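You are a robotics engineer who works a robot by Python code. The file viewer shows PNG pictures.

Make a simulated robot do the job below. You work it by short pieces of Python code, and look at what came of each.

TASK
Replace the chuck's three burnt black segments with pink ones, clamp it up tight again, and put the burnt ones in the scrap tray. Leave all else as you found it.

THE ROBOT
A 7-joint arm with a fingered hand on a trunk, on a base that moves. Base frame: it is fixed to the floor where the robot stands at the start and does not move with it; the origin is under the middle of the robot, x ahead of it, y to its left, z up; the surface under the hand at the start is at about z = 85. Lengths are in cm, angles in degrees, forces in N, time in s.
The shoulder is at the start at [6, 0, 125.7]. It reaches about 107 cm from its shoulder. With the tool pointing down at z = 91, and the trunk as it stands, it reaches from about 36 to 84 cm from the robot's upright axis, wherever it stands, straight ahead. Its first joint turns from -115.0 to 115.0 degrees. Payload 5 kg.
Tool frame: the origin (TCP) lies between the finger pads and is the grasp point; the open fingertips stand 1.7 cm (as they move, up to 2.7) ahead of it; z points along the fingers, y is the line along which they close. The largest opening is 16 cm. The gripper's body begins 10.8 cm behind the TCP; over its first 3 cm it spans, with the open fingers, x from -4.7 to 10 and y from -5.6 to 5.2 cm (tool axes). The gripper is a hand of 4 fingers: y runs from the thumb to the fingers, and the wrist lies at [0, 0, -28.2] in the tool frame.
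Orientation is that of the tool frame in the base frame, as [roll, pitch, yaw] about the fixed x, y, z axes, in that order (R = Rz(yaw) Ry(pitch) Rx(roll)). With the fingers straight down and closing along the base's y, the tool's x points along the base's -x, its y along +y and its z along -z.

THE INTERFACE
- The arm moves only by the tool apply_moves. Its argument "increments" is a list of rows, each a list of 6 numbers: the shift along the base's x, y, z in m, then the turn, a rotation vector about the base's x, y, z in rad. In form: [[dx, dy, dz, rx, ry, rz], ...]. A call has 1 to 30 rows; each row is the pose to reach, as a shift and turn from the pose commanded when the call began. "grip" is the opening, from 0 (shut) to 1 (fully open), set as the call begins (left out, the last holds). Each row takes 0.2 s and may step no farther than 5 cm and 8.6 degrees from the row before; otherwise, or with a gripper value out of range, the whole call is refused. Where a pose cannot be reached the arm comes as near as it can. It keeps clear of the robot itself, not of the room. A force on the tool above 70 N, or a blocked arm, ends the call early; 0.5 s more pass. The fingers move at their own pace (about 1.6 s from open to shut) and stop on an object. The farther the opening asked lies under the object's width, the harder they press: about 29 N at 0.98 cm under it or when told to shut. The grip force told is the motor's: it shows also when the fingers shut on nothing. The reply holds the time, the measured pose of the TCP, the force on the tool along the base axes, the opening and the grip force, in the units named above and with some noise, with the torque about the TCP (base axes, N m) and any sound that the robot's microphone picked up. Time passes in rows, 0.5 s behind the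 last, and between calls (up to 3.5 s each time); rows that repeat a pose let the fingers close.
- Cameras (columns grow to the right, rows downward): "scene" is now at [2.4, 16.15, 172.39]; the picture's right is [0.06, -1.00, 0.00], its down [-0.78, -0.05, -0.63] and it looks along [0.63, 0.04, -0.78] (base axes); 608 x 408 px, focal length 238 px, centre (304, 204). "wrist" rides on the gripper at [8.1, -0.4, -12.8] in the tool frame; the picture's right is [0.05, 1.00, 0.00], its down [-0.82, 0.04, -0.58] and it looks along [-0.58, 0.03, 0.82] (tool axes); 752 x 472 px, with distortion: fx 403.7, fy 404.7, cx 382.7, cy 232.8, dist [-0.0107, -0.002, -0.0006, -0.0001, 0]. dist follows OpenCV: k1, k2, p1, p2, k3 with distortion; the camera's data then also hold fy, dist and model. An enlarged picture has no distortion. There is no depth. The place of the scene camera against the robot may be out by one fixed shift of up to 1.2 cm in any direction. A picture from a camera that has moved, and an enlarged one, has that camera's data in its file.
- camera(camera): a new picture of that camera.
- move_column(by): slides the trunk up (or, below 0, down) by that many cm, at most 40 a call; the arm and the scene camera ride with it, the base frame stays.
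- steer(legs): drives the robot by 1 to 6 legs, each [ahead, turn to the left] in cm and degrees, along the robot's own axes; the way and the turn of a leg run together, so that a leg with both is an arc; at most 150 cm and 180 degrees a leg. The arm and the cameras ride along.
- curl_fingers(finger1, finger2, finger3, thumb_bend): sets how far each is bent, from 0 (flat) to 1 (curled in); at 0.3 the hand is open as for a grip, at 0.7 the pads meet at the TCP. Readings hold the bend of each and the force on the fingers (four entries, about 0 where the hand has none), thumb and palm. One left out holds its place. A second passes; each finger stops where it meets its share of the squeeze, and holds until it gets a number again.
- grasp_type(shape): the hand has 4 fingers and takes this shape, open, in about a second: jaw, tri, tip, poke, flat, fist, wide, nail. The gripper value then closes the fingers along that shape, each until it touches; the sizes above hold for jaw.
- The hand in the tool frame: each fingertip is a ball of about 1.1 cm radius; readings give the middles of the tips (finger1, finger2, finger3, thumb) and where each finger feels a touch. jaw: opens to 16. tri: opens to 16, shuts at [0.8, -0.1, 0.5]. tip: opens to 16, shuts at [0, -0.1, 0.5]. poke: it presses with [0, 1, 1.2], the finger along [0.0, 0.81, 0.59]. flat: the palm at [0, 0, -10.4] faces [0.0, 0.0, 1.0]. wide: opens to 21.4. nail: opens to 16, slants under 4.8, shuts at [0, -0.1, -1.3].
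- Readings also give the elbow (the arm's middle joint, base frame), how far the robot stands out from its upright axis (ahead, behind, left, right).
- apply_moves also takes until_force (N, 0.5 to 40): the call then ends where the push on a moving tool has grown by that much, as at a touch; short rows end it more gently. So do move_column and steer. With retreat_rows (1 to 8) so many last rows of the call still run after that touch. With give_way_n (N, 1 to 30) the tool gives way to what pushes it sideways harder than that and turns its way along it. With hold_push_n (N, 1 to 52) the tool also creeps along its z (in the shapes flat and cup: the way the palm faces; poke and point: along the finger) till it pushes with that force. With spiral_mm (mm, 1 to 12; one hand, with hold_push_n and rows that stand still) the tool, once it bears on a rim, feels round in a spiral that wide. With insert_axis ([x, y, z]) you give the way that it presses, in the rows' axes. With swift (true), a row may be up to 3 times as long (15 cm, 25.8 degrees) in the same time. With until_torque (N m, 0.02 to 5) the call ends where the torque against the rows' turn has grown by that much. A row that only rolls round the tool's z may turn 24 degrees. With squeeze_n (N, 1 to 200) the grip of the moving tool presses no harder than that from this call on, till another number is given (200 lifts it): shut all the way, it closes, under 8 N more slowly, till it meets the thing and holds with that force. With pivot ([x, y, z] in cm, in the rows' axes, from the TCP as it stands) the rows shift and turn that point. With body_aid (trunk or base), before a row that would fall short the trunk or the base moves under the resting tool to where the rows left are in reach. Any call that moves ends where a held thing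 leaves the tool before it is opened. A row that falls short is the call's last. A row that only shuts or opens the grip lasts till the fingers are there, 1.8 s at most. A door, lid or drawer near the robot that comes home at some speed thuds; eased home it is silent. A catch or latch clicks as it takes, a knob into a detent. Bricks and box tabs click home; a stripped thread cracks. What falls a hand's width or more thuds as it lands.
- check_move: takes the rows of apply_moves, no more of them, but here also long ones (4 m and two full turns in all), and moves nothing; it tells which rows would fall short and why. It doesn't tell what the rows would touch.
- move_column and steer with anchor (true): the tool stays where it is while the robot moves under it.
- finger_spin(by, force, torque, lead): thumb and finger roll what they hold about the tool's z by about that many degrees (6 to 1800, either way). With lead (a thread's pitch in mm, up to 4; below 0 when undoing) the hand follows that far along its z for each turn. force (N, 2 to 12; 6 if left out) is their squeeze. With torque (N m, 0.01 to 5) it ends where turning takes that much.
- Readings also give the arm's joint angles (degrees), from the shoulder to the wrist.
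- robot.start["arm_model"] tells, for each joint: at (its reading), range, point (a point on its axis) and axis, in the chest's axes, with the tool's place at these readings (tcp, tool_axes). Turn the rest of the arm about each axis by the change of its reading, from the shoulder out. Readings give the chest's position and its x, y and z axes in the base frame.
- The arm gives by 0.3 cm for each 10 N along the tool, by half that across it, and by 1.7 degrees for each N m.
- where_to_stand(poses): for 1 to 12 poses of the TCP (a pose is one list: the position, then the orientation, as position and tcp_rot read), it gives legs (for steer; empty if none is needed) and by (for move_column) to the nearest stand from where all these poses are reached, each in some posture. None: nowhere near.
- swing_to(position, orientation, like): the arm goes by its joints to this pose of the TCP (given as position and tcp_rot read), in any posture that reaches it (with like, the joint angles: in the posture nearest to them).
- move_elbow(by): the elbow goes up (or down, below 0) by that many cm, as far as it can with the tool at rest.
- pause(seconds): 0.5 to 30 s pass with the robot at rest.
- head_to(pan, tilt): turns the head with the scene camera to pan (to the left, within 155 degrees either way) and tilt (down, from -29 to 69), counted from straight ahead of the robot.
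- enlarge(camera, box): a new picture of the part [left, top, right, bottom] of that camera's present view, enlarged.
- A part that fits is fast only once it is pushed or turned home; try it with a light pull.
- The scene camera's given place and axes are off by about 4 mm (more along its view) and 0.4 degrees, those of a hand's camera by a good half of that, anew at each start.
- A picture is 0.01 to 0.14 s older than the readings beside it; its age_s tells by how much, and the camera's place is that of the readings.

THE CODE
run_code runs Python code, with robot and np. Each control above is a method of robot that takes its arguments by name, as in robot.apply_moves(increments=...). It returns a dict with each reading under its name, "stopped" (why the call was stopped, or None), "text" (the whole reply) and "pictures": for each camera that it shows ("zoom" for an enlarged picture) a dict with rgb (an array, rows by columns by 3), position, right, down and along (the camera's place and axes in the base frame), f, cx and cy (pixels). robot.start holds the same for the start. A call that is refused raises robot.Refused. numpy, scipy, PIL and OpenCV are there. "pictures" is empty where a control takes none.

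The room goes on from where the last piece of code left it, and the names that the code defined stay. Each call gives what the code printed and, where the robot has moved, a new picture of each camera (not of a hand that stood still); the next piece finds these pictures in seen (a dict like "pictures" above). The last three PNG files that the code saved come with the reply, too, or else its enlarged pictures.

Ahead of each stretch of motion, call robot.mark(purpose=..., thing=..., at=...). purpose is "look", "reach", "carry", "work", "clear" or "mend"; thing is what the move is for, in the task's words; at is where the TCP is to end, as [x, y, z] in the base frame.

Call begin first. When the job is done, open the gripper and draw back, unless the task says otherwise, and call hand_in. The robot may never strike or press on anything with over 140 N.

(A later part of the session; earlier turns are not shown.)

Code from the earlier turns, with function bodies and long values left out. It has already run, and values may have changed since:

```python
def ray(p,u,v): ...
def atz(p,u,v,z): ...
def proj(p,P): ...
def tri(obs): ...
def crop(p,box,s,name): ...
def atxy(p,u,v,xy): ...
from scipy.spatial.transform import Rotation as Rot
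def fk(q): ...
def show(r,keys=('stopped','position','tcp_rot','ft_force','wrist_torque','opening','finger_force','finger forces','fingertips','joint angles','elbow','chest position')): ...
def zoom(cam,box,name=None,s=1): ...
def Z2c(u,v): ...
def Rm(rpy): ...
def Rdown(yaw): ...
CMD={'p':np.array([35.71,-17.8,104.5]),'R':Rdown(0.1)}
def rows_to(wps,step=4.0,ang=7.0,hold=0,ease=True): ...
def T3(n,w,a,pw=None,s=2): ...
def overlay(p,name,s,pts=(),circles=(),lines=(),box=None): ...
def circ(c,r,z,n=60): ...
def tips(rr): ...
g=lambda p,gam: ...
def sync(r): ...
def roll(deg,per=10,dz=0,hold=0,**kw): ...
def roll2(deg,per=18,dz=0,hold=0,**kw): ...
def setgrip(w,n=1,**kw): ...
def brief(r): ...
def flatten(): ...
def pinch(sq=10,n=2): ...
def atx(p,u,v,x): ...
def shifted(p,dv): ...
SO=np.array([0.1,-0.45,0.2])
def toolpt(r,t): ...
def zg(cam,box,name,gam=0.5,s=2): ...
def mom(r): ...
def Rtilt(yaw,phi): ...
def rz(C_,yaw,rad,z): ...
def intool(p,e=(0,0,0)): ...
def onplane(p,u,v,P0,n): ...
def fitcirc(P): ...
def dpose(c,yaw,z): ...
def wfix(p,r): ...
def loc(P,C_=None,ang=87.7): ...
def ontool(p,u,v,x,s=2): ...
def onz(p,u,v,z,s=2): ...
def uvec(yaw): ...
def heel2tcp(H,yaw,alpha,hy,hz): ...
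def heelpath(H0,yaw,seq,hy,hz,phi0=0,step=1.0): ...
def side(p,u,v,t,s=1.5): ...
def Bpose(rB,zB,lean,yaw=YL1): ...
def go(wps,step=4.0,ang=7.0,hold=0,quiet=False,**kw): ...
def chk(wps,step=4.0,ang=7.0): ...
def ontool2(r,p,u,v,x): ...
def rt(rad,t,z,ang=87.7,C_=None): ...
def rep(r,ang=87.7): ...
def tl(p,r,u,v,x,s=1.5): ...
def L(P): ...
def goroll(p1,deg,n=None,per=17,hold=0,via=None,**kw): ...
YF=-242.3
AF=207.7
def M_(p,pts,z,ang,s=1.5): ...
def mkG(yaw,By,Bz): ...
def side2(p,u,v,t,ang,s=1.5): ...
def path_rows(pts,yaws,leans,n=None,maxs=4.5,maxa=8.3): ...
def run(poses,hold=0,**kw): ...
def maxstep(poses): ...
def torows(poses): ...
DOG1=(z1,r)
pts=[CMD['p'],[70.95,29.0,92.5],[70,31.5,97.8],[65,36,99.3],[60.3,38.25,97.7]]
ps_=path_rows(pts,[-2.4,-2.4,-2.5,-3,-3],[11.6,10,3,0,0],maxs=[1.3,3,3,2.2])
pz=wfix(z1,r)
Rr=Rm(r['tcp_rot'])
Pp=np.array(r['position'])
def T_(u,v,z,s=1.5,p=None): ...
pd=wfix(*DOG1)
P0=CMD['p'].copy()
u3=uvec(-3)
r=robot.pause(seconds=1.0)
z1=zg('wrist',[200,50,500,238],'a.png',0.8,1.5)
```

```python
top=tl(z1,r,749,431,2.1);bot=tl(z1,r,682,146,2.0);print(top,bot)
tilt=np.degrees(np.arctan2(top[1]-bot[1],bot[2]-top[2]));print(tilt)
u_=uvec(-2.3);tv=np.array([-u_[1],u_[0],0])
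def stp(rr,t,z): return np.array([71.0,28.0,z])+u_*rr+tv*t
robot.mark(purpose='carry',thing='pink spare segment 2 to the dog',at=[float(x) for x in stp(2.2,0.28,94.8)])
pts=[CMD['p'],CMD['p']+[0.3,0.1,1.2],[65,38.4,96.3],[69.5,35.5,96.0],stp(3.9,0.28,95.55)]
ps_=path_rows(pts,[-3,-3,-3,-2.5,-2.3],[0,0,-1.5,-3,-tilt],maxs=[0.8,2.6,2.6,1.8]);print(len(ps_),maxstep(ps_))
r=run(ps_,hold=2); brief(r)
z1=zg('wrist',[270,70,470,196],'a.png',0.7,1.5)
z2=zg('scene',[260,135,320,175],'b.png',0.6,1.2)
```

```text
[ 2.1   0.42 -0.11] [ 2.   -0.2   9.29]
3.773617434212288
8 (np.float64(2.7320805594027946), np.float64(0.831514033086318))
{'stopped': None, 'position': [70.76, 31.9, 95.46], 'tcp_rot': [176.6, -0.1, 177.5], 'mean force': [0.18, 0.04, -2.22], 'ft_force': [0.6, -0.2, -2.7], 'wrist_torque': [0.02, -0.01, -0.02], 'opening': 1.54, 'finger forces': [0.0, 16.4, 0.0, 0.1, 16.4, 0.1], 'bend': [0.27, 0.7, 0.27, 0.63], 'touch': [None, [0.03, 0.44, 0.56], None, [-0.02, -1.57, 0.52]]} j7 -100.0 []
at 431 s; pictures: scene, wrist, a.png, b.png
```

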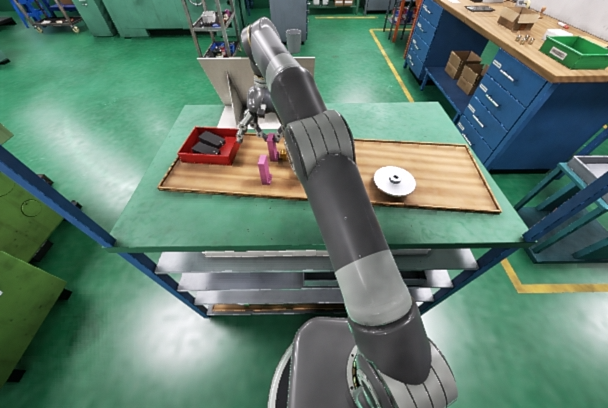

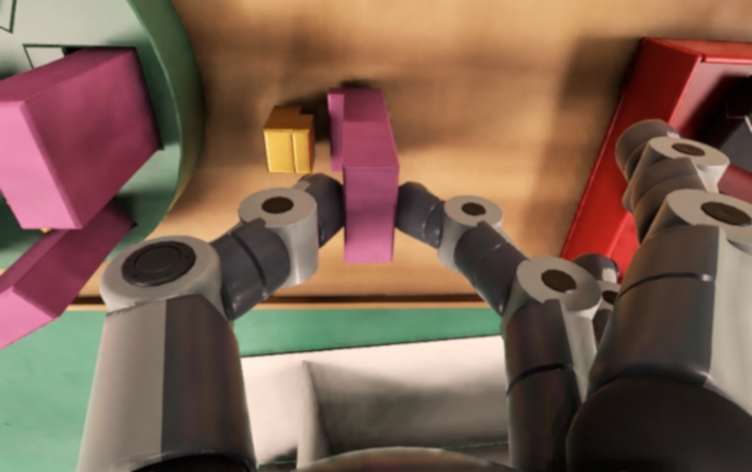

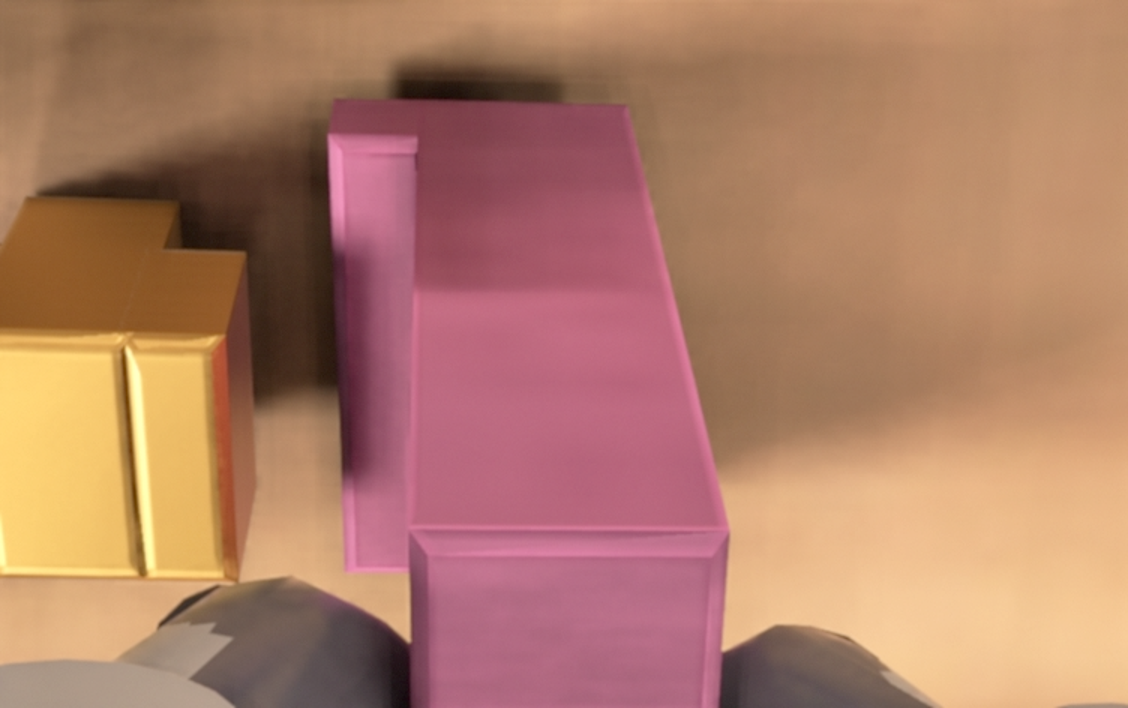

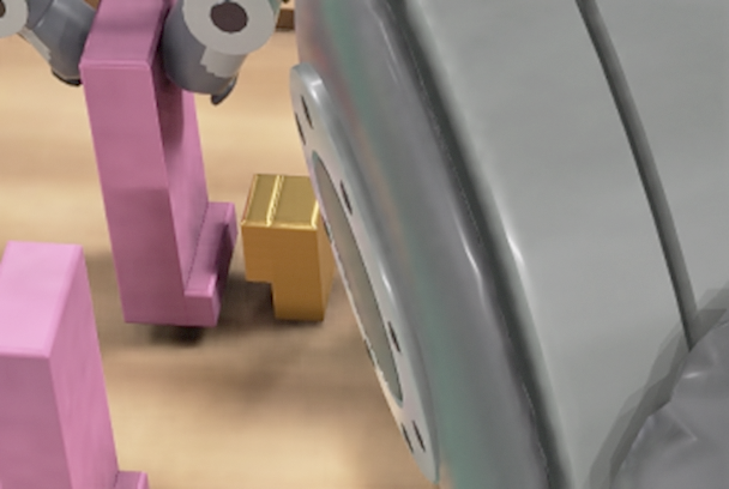

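```python
pz=wfix(z1,r);ps=shifted(z2,SO)
print('dog w',[L(atz(pz,u/1.5,v/1.5,85.85)) for u,v in [(29,196),(180,201)]],'s',[L(atz(ps,u/1.2,v/1.2,85.8)) for u,v in [(322,321),(276,319)]])
for h in (0.4,0.5,0.6,0.7):
    print(h,'w',[L(atz(pz,u/1.5,v/1.5,85.85+h)) for u,v in [(335,98),(627,105)]],'s',[L(atz(ps,u/1.2,v/1.2,85.8+h)) for u,v in [(214,326),(124,322)]])
print('top',[L(atz(pz,u/1.5,v/1.5,85.85+.55+9.3)) for u,v in [(410,529),(729,529)]])
```

```text
dog w [array([-1.71,  1.37]), array([-0.27,  1.36])] s [array([-1.81,  1.1 ]), array([-0.39,  1.15])]
0.4 w [array([1.28, 2.5 ]), array([4.01, 2.52])] s [array([1.34, 2.11]), array([4.09, 2.2 ])]
0.5 w [array([1.28, 2.53]), array([4.01, 2.55])] s [array([1.31, 2.22]), array([4.06, 2.31])]
0.6 w [array([1.29, 2.56]), array([4.  , 2.58])] s [array([1.28, 2.33]), array([4.03, 2.42])]
0.7 w [array([1.3 , 2.58]), array([3.99, 2.6 ])] s [array([1.25, 2.44]), array([3.99, 2.54])]
top [array([2.17, 2.64]), array([4.07, 2.67])]
at 431 s; pictures: none, as the robot has not moved
```

```python
P0=CMD['p'].copy()
P1=P0-u_*0.35-tv*0.2+[0,0,-0.35]
r=go([(P1,None,0.3),(P1+[0,0,-0.6],None,0.1)],until_force=1.6,quiet=True); brief(r)
P0=CMD['p'].copy()
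r=go([(P0+[0,0,-0.06],None),(P0-u_*1.12+[0,0,-0.06],None,0.16)],hold=2,quiet=True); brief(r)
z1=zg('wrist',[270,70,470,196],'a.png',0.7,1.5)
z2=zg('scene',[260,135,320,175],'b.png',0.6,1.5)
```

```text
{'stopped': "stopped in row 7: the force on the tool changed by as much as was asked; the commanded pose now lies on the row's line, as far along as the tool got", 'position': [71.03, 31.45, 94.78], 'tcp_rot': [176.6, -0.1, 177.5], 'ft_force': [-0.5, 0.3, -2.0], 'wrist_torque': [0.02, -0.01, 0.04], 'opening': 1.54, 'finger forces': [0.0, 16.3, 0.1, 0.0, 16.5, 0.0], 'bend': [0.27, 0.7, 0.27, 0.63], 'touch': [None, [-0.02, 0.41, 0.48], None, [-0.03, -1.58, 0.53]]} j7 -99.9 []
{'stopped': None, 'position': [70.98, 30.46, 94.75], 'tcp_rot': [176.5, -0.2, 177.4], 'mean force': [-0.07, 0.1, -0.18], 'ft_force': [-0.4, -0.2, -0.2], 'wrist_torque': [0.1, -0.01, 0.01], 'opening': 1.55, 'finger forces': [0.1, 16.9, 0.0, 0.0, 16.5, 0.0], 'bend': [0.27, 0.7, 0.27, 0.63], 'touch': [None, [-0.04, 0.48, 0.48], None, [0.02, -1.61, 0.39]]} j7 -100.0 []
at 435 s; pictures: scene, wrist, a.png, b.png
```

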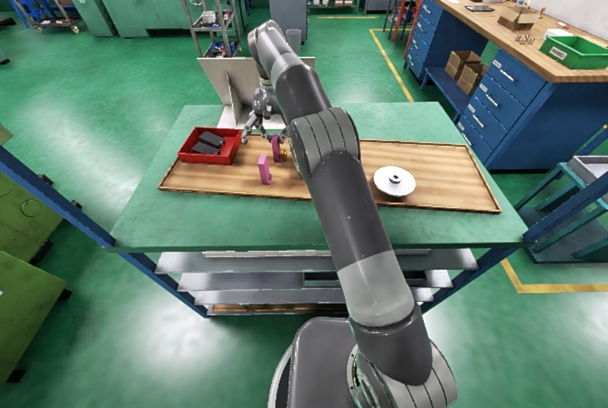

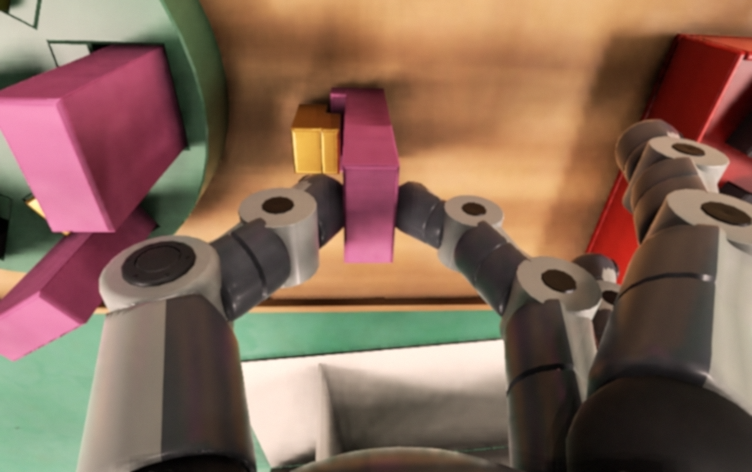

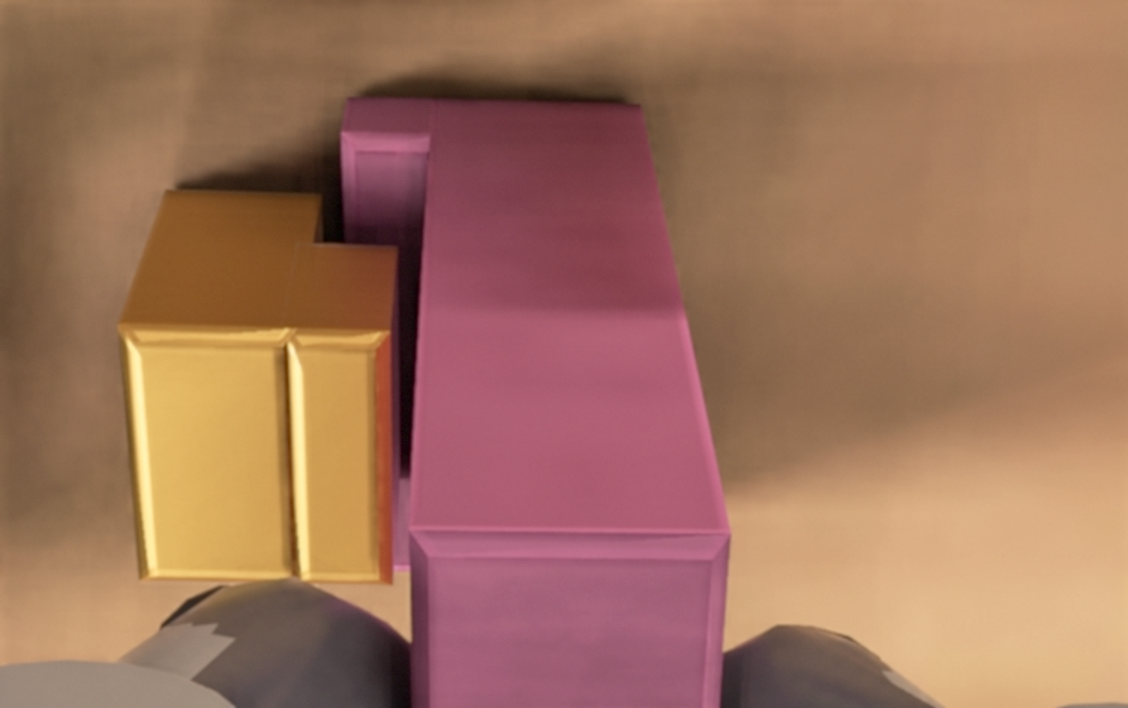

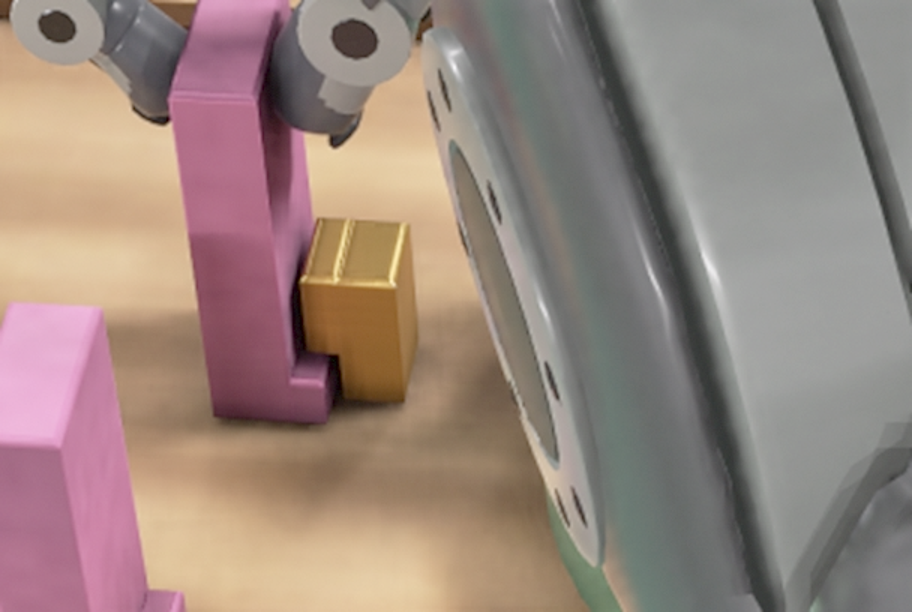

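```python
pz=wfix(z1,r);ps=shifted(z2,SO)
print('dog w',[L(atz(pz,u/1.5,v/1.5,85.85)) for u,v in [(166,190),(322,195)]],'s',[L(atz(ps,u/1.5,v/1.5,85.8)) for u,v in [(404,401),(343,399)]])
print('seg w',[L(atz(pz,u/1.5,v/1.5,85.85)) for u,v in [(349,97),(640,104)]],'s',[L(atz(ps,u/1.5,v/1.5,85.8)) for u,v in [(327,422),(214,416)]])
print('dog top',[L(atz(pz,u/1.5,v/1.5,85.85+3.5)) for u,v in [(118,324),(392,329),(391,584),(139,578)]])
print('toe top',[L(atz(pz,u/1.5,v/1.5,85.85+1.12)) for u,v in [(341,133),(400,570)]])
print('top',[L(atz(pz,u/1.5,v/1.5,85.85+9.3)) for u,v in [(410,529),(729,529)]],L(np.array(r['position'])))
```

```text
dog w [array([-1.62,  1.27]), array([-0.14,  1.27])] s [array([-1.86,  1.08]), array([-0.36,  1.16])]
seg w [array([0.14, 2.19]), array([2.86, 2.22])] s [array([-0.11,  2.03]), array([2.67, 2.09])]
dog top [array([-1.63,  1.27]), array([0.62, 1.29]), array([ 0.58, -1.07]), array([-1.64, -1.05])]
toe top [array([0.11, 2.19]), array([ 0.59, -2.12])]
top [array([0.91, 2.25]), array([2.83, 2.29])] [2.46 0.12]
at 435 s; pictures: none, as the robot has not moved
```

```python
P0=CMD['p'].copy()
r=go([(P0+[0,0,0.09],None),(P0+tv*0.08-u_*0.1+[0,0,0.09],None,0.07),(P0+tv*0.08-u_*0.1+[0,0,0.01],None)],hold=2,quiet=True); brief(r)
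z1=zg('wrist',[270,70,470,196],'a.png',0.7,1.5)
```

```text
{'stopped': None, 'position': [70.94, 30.28, 94.88], 'tcp_rot': [176.6, -0.2, 177.5], 'mean force': [-0.31, 0.15, 0.21], 'ft_force': [0.0, 0.3, -0.5], 'wrist_torque': [0.03, 0.01, 0.02], 'opening': 1.54, 'finger forces': [0.0, 16.7, 0.0, 0.1, 16.6, 0.0], 'bend': [0.27, 0.7, 0.27, 0.63], 'touch': [None, [0.0, 0.4, 0.51], None, [-0.1, -1.61, 0.42]]} j7 -100.0 []
at 436 s; pictures: scene, wrist, a.png
```

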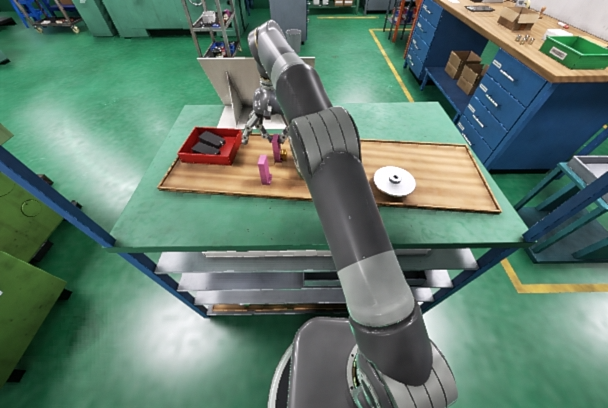

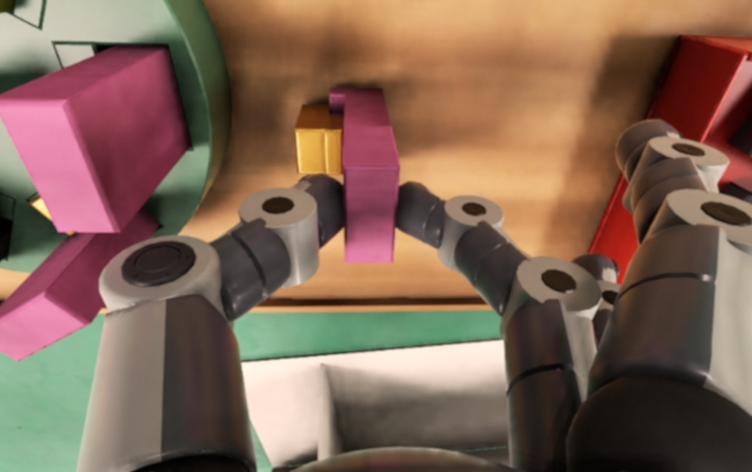

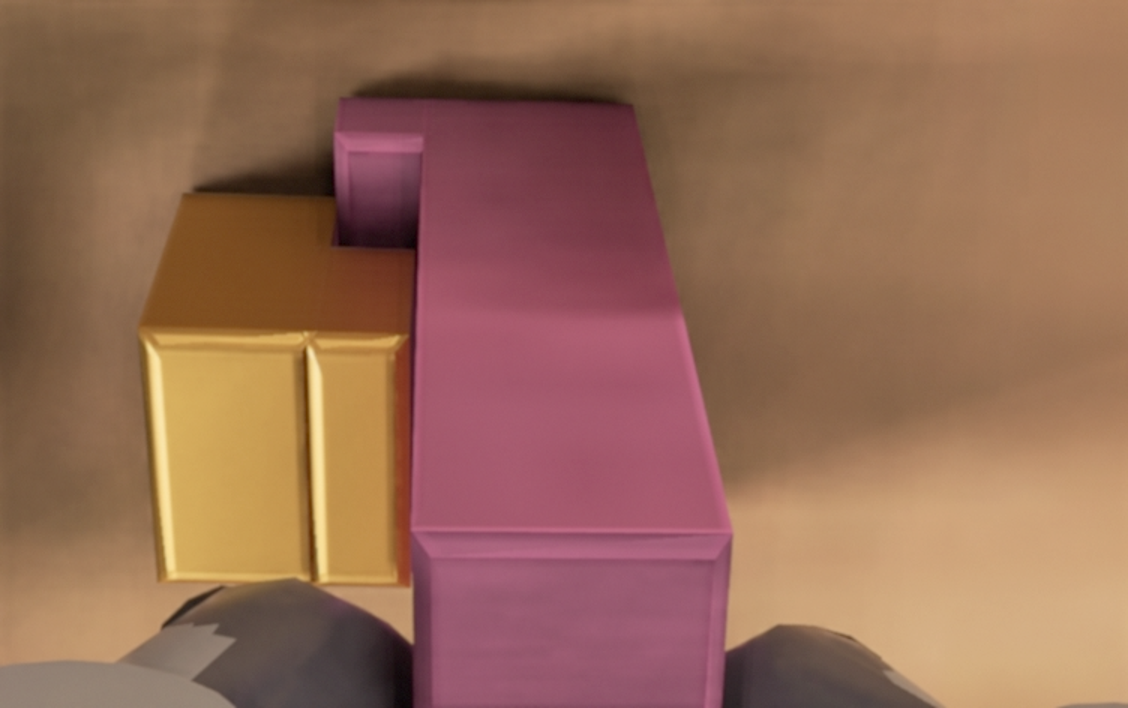

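```python
robot.mark(purpose='reach',thing='pink segment 2 together with its dog',at=[float(x) for x in stp(2.35,0.15,89.4)])
r=robot.curl_fingers(finger2=0.66,thumb_bend=0.50); print(r['fingertips'],r['position'],CMD['p'])
P0=CMD['p'].copy()
P1=P0+u_*0.03; P1[2]=89.4
r=go([(P0+u_*0.05+[0,0,-1.5],Rtilt(-2.3,0),0.8),(P1,None,1.2)],hold=2,quiet=True); brief(r); print(r['fingertips'])
z1=zg('wrist',[210,90,490,266],'a.png',0.8,1.5)
```

```text
[[2.97, 9.42, 0.52], [0.0, 1.93, 0.59], [-3.04, 9.46, 0.38], [0.05, -5.27, 0.46]] [70.92, 30.29, 94.87] [70.9  30.23 94.73]
{'stopped': None, 'position': [70.87, 30.28, 89.37], 'tcp_rot': [179.9, 0.1, 177.5], 'mean force': [0.11, -0.25, -0.36], 'ft_force': [-0.1, -0.3, 0.3], 'wrist_torque': [0.02, 0.02, 0.02], 'opening': 13.53, 'finger forces': [0.0, 0.0, 0.0, 0.1, 0.2, 0.0], 'bend': [0.27, 0.66, 0.27, 0.5]} j7 -95.7 []
[[2.97, 9.42, 0.52], [0.0, 1.93, 0.59], [-3.04, 9.46, 0.38], [-0.01, -5.28, 0.41]]
at 439 s; pictures: scene, wrist, a.png
```

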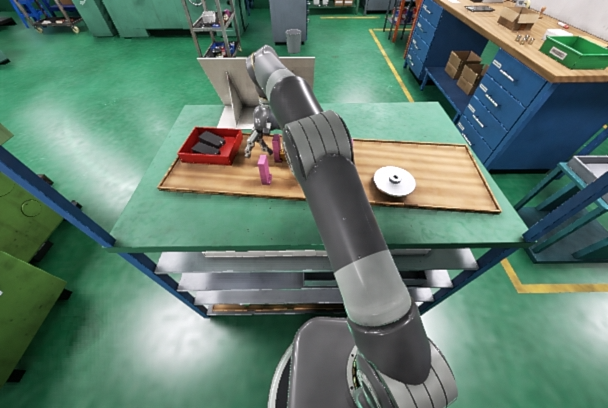

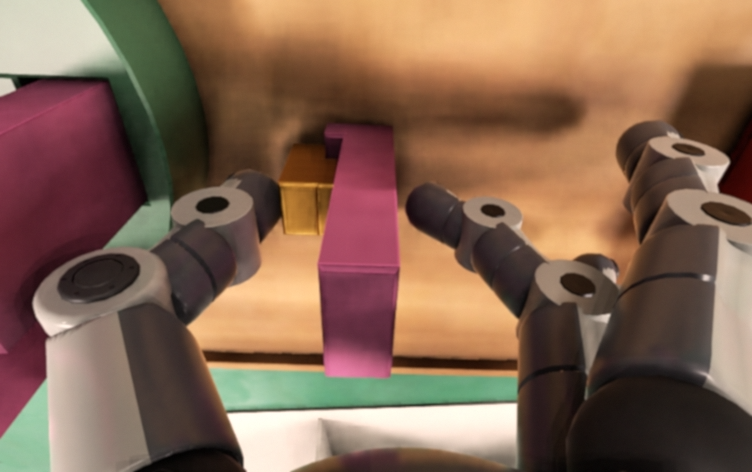

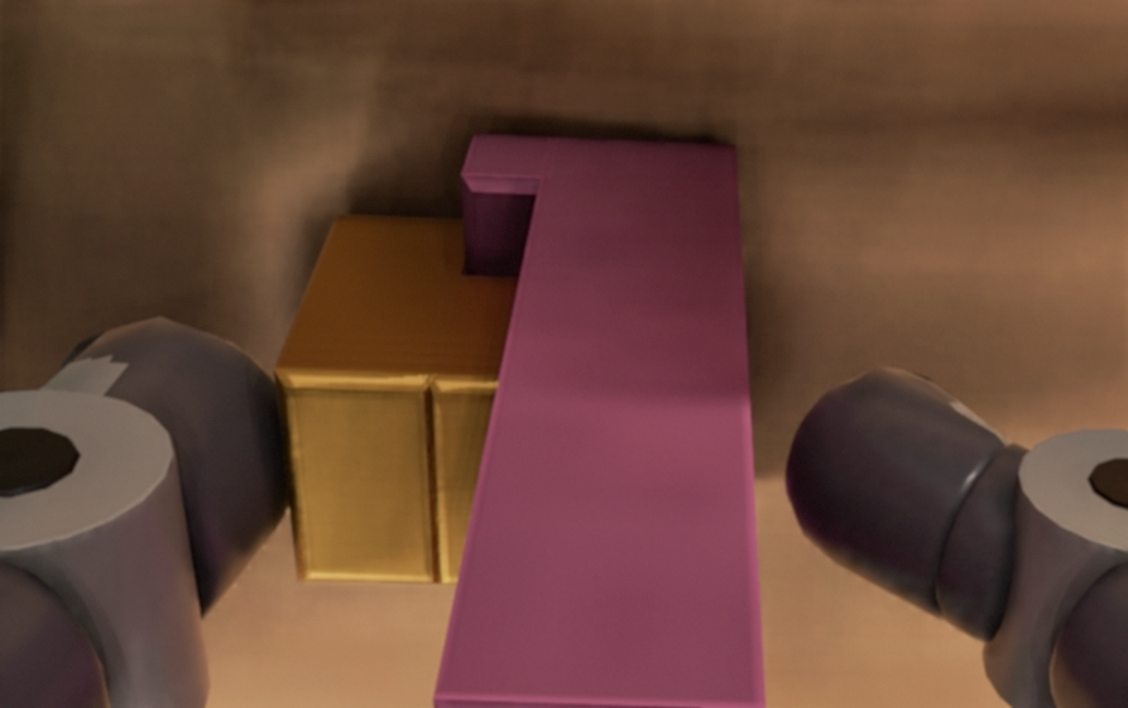

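```python
r=go([(CMD['p']-u_*0.25,None)],quiet=True)
r=setgrip(0,n=2,squeeze_n=22); r=robot.pause(seconds=1.0); brief(r); print(r['fingertips'])
z1=zg('wrist',[210,90,490,266],'a.png',0.8,1.5); SW1=(z1,r)
```

```text
{'stopped': None, 'position': [70.9, 30.0, 89.37], 'tcp_rot': [179.8, 0.1, 177.5], 'mean force': [-0.1, -0.58, -1.19], 'ft_force': [-0.2, -0.2, -1.6], 'wrist_torque': [0.02, 0.0, 0.0], 'opening': 3.69, 'finger forces': [0.0, 19.7, 0.1, 0.0, 20.4, 0.1], 'bend': [0.17, 0.69, 0.22, 0.53], 'touch': [None, [0.02, 0.57, 0.57], None, [-0.05, -3.74, 0.42]]} j7 -95.7 []
[[2.98, 10.46, -0.07], [0.02, 1.29, 0.69], [-2.97, 10.0, 0.19], [0.04, -4.76, 0.4]]
at 442 s; pictures: scene, wrist, a.png
```

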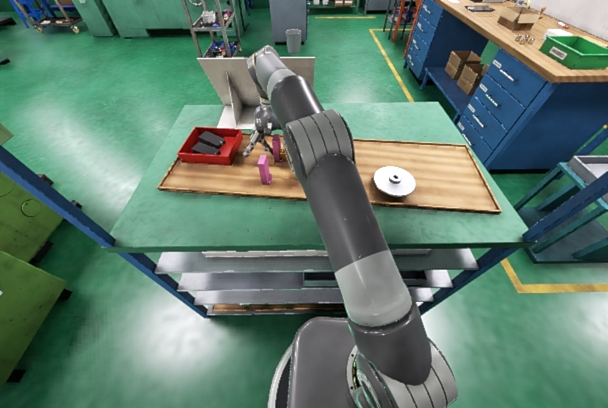

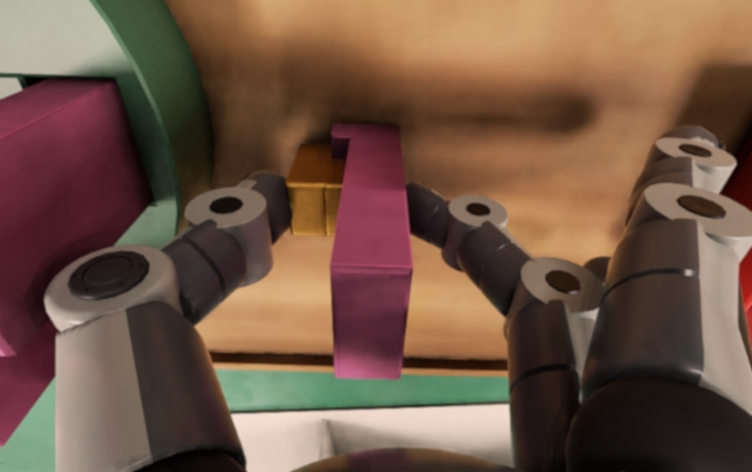

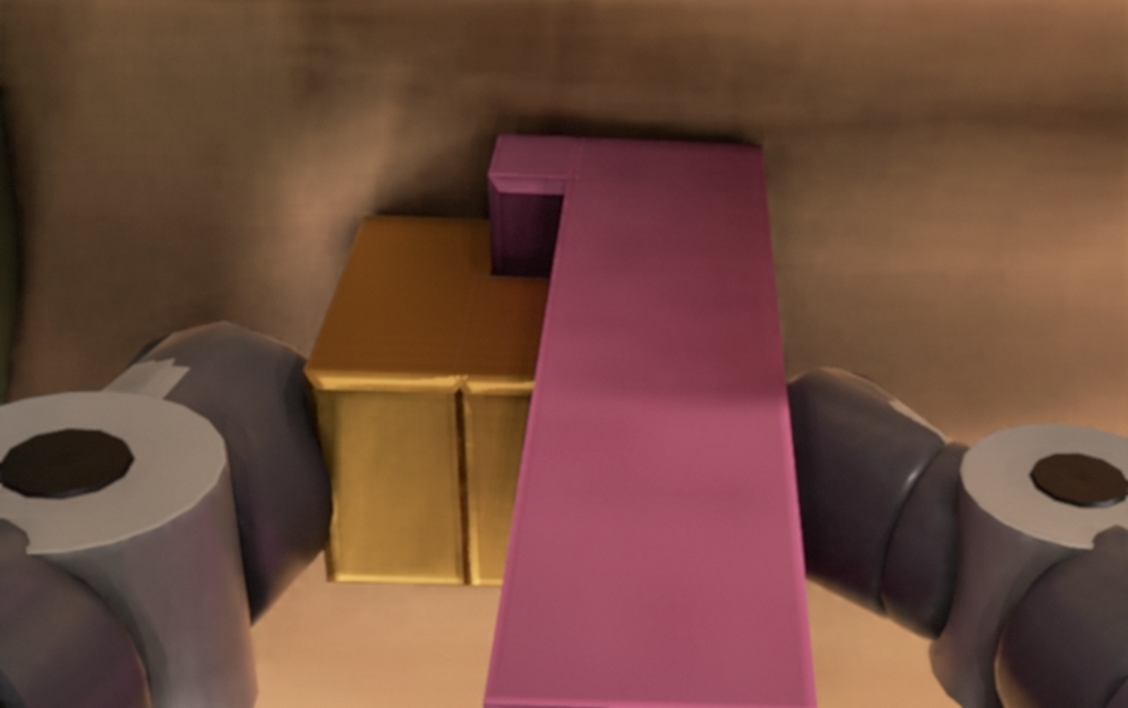

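```python
robot.mark(purpose='carry',thing='pink segment 2 with its dog into the front pocket',at=[float(x) for x in rt(8.55,-0.15,91.6,AF)])
P0=CMD['p'].copy()
pts=[P0,P0+[0,0.1,1.5],P0+[-0.3,0.3,7],[69.5,27.5,101.0],[64.5,16.5,101.4],rt(8.5,-0.6,101.2,AF),rt(8.55,-0.15,98.0,AF),rt(8.55,-0.15,94.2,AF)]
ps_=path_rows(pts,[-2.3,-2.3,-8,-45,-150,YF+8,YF,YF],[0]*8,maxs=[0.9,2.8,3,3,3,2.2,1.6],maxa=8.5);print(len(ps_),maxstep(ps_))
for p,R in ps_[:14]: print(p,np.round(p+R.apply([2.1,0.5,3.55]),1),np.round(p+R.apply([-1.2,-3.8,3.55]),1),np.round(p+R.apply([0,-6.7,-5.4]),1))
```

```text
35 (np.float64(3.0857005718284434), np.float64(8.282990290802138))
[70.89 30.07 90.02] [68.8 30.6 86.5] [71.9 26.2 86.5] [70.6 23.4 95.4]
[70.88 30.14 91.42] [68.8 30.8 87.9] [71.9 26.3 87.9] [70.5 23.5 96.8]
[70.74 30.27 94.5 ] [68.7 31.  90.9] [71.5 26.4 90.9] [70.  23.6 99.9]
[70.54 30.3  96.82] [68.6 31.2 93.3] [71.1 26.3 93.3] [ 69.4  23.7 102.2]
[70.34 29.95 98.31] [68.5 31.1 94.8] [70.3 26.  94.8] [ 68.2  23.6 103.7]
[70.1  29.28 99.58] [68.5 30.7 96. ] [69.5 25.3 96. ] [ 67.1  23.3 105. ]
[ 69.84  28.46 100.51] [68.4 30.1 97. ] [68.6 24.7 97. ] [ 66.   23.  105.9]
[ 69.56  27.65 100.97] [68.4 29.5 97.4] [67.8 24.1 97.4] [ 65.   22.8 106.4]
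[ 69.26  26.91 101.06] [68.3 28.9 97.5] [67.  23.6 97.5] [ 64.   22.8 106.5]
[ 68.93  26.13 101.12] [68.3 28.2 97.6] [66.2 23.2 97.6] [ 63.1  22.8 106.5]
[ 68.58  25.3  101.17] [68.3 27.4 97.6] [65.5 22.8 97.6] [ 62.4  22.8 106.6]
[ 68.21  24.43 101.22] [68.2 26.6 97.7] [64.8 22.4 97.7] [ 61.7  22.9 106.6]
[ 67.82  23.54 101.26] [68.1 25.7 97.7] [64.1 22.  97.7] [ 61.2  22.9 106.7]
[ 67.42  22.62 101.3 ] [68.  24.7 97.7] [63.6 21.6 97.7] [ 60.7  23.  106.7]
at 442 s; pictures: none, as the robot has not moved
```

```python
r=run(ps_,hold=2); rep(r,AF)
z1=zg('wrist',[270,90,430,190],'a.png',0.5,1.5)
z2=zg('scene',[305,135,365,175],'b.png',0.6,1.5)
```

```text
TCP [ 8.55 -0.1 ] 94.04 [179.7, -0.1, -62.3] stopped False F [0.6, 0.19, -4.19] T [-0.02, 0.06, -0.01] ff [0.1, 19.8, 0.0, 0.1, 19.7, 0.0] open 3.61
   f2 [0.02, 1.29, 0.69] [ 9.85 -0.08] 93.36  touch [ 9.14 -0.08] 93.38 d=[0.63 0.33 0.03]
   th [0.09, -4.6, 0.41] [ 3.96 -0.01] 93.61  touch [ 4.95 -0.15] 93.61 d=[-0.94 -0.34  0.  ]
at 452 s; pictures: scene, wrist, a.png, b.png
```

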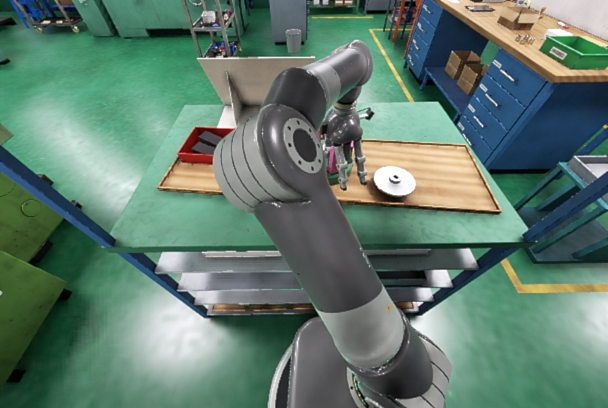

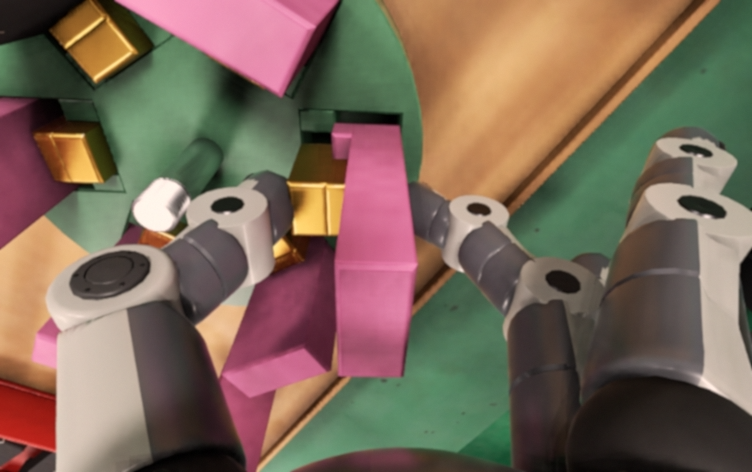

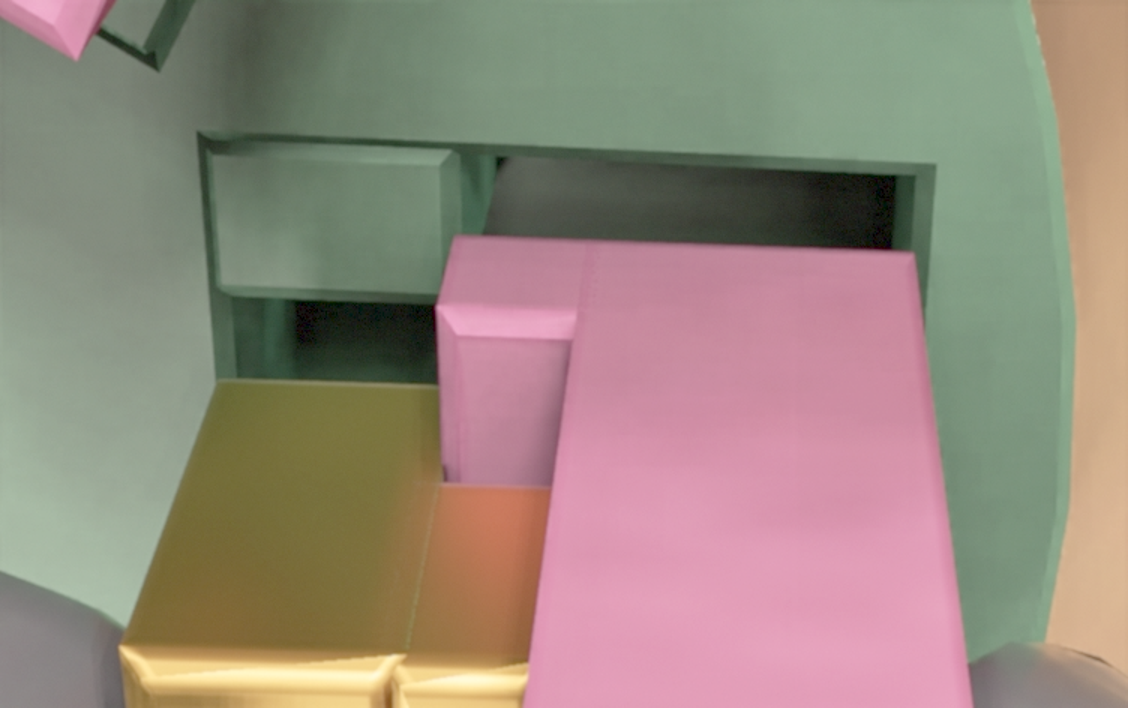

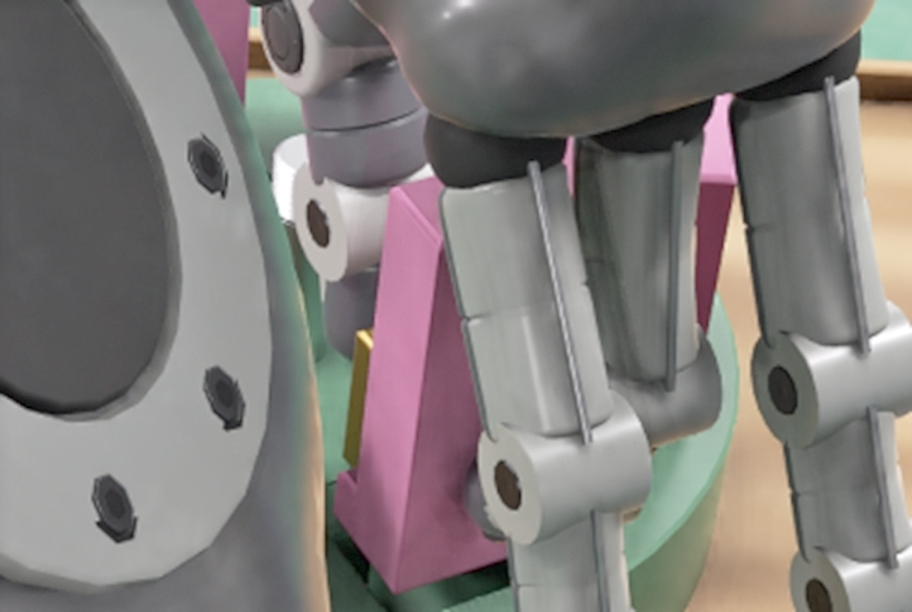

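```python
pz=wfix(z1,r);z0=89.8
print('pocket',M_(pz,[(196,130),(937,164)],z0,AF),'slot/step',M_(pz,[(232,297),(436,305),(461,152),(915,176)],z0-0.1,AF))
for h in (0.7,0.86,1.0):
    print(h,'seg',M_(pz,[(455,236),(914,252)],z0+h,AF),'dog',M_(pz,[(217,379),(438,385)],z0+h,AF))
pw=wfix(seen['wrist'],r)
print('top',M_(pw,[(336,262),(416,266),(403,376),(339,375)],z0+0.86+9.3,AF,s=1))
print(r['joint angles'],r['elbow'])
```

```text
pocket [(4.71, 1.88), (9.22, 1.9)] slot/step [(4.84, 0.79), (6.13, 0.8), (6.3, 1.79), (9.1, 1.78)]
0.7 seg [(6.34, 1.55), (9.07, 1.59)] dog [(4.86, 0.58), (6.22, 0.6)]
0.86 seg [(6.35, 1.61), (9.06, 1.65)] dog [(4.89, 0.64), (6.23, 0.67)]
1.0 seg [(6.37, 1.66), (9.05, 1.7)] dog [(4.92, 0.7), (6.25, 0.73)]
top [(7.25, 1.85), (9.06, 1.82), (9.09, -2.24), (7.27, -2.28)]
[-58.8, 40.8, -75.3, 91.4, 11.2, 95.2, 102.7] [22.82, 20.11, 126.28]
at 452 s; pictures: none, as the robot has not moved
```

```python
uF=uvec(YF);tF=np.array([-uF[1],uF[0],0])
P0=CMD['p'].copy(); P1=P0+tF*0.11
Rn=Rot.from_rotvec([0,0,np.radians(-0.4)])*CMD['R']
r=go([(P1+[0,0,-0.45],Rn,0.25),(P1+[0,0,-1.3],None,0.12),(P1+[0,0,-2.3],None,0.25)],until_force=6,quiet=True); rep(r,AF); print(r['stopped'])
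z1=zg('wrist',[260,95,440,208],'a.png',0.5,1.5)
```

```text
TCP [ 8.5  -0.05] 91.87 [179.9, 0.1, -62.7] stopped False F [0.2, -0.3, -2.5] T [0.02, 0.03, -0.01] ff [0.0, 20.4, 0.0, 0.0, 20.6, 0.1] open 3.59
   f2 [-0.06, 1.38, 0.61] [ 9.88 -0.12] 91.26  touch [ 9.02 -0.05] 91.25 d=[ 0.79  0.34 -0.01]
   th [0.09, -4.6, 0.41] [3.9  0.07] 91.45  touch [ 4.83 -0.02] 91.37 d=[-0.87 -0.35 -0.08]
None
at 458 s; pictures: scene, wrist, a.png
```

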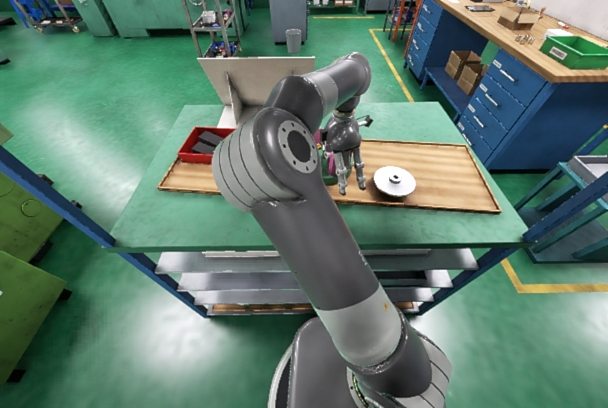

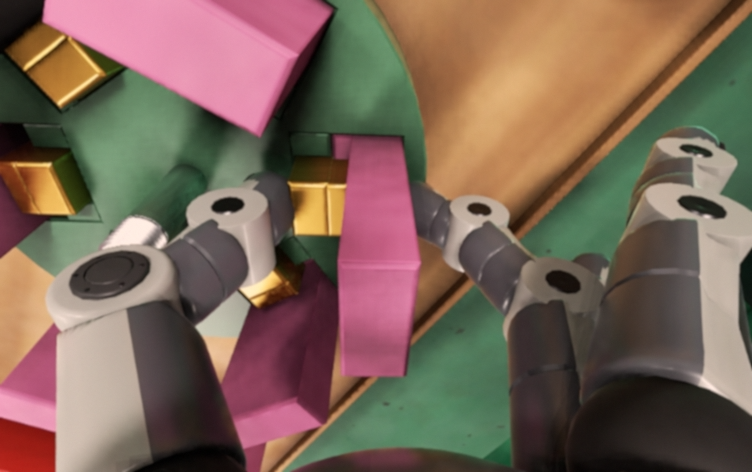

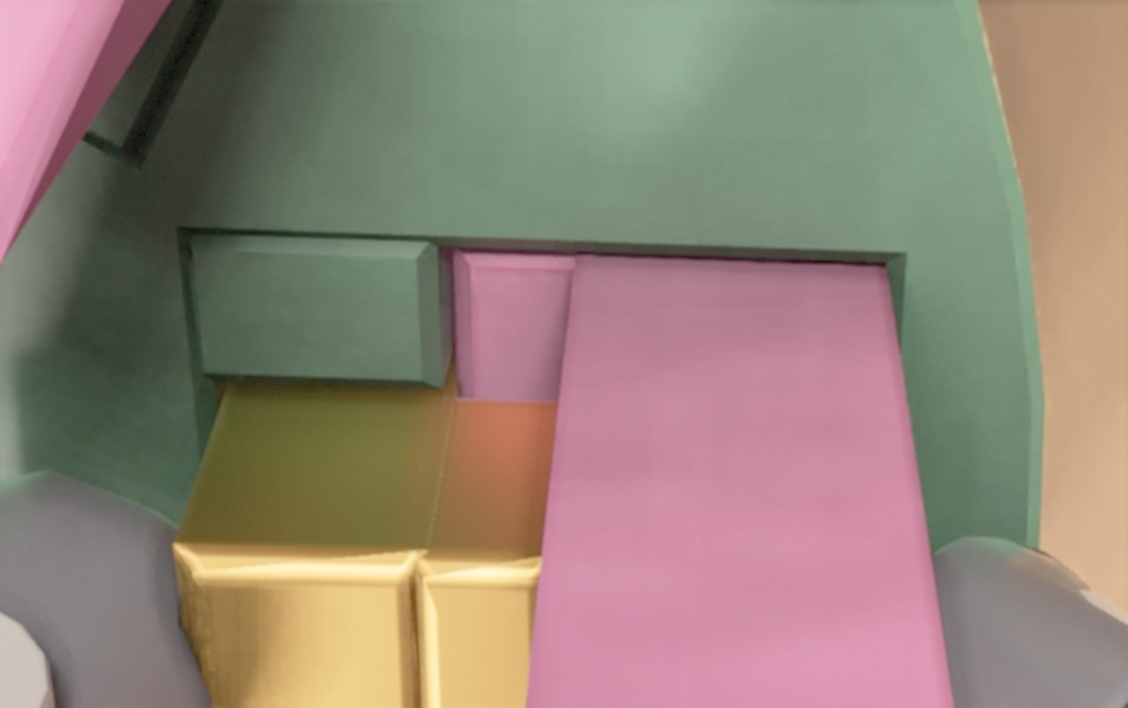

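```python
r=go([(CMD['p']+[0,0,-0.18],None)],quiet=True)
robot.mark(purpose='clear',thing='pink segment 2 in the front pocket',at=[float(x) for x in rt(9.0,0,99.6,AF)])
r=robot.curl_fingers(finger2=0.655,thumb_bend=0.525); rep(r,AF)
z1=zg('wrist',[260,95,440,208],'b.png',0.5,1.2)
P0=CMD['p'].copy()
r=go([(P0+uF*0.25+[0,0,0.3],None),(P0+uF*0.3+[0,0,2.2],None,1.0)],hold=1,quiet=True); rep(r,AF)
z1=zg('wrist',[150,70,470,271],'a.png',0.5,1.5)
```

```text
TCP [8.53 0.04] 91.88 [179.9, 0.0, -62.8] stopped False F [-0.45, -0.25, -0.6] T [0.04, -0.02, 0.0] ff [0.1, 0.0, 0.0, 0.0, 0.7, 0.1] open 14.18
   f2 [-0.04, 2.03, 0.58] [10.56 -0.02] 91.3 
   th [0.11, -4.81, 0.32] [3.72 0.19] 91.55  touch [4.89 0.05] 90.97 d=[-1.1  -0.42 -0.58]
TCP [8.87 0.02] 93.98 [179.9, 0.0, -62.8] stopped False F [0.3, 0.2, -0.7] T [-0.02, 0.04, 0.01] ff [0.0, 0.1, 0.0, 0.1, 0.0, 0.0] open 14.29
   f2 [-0.04, 2.03, 0.58] [10.91 -0.04] 93.4 
   th [-0.04, -4.87, 0.4] [4.01 0.02] 93.57
at 463 s; pictures: scene, wrist, b.png, a.png
```

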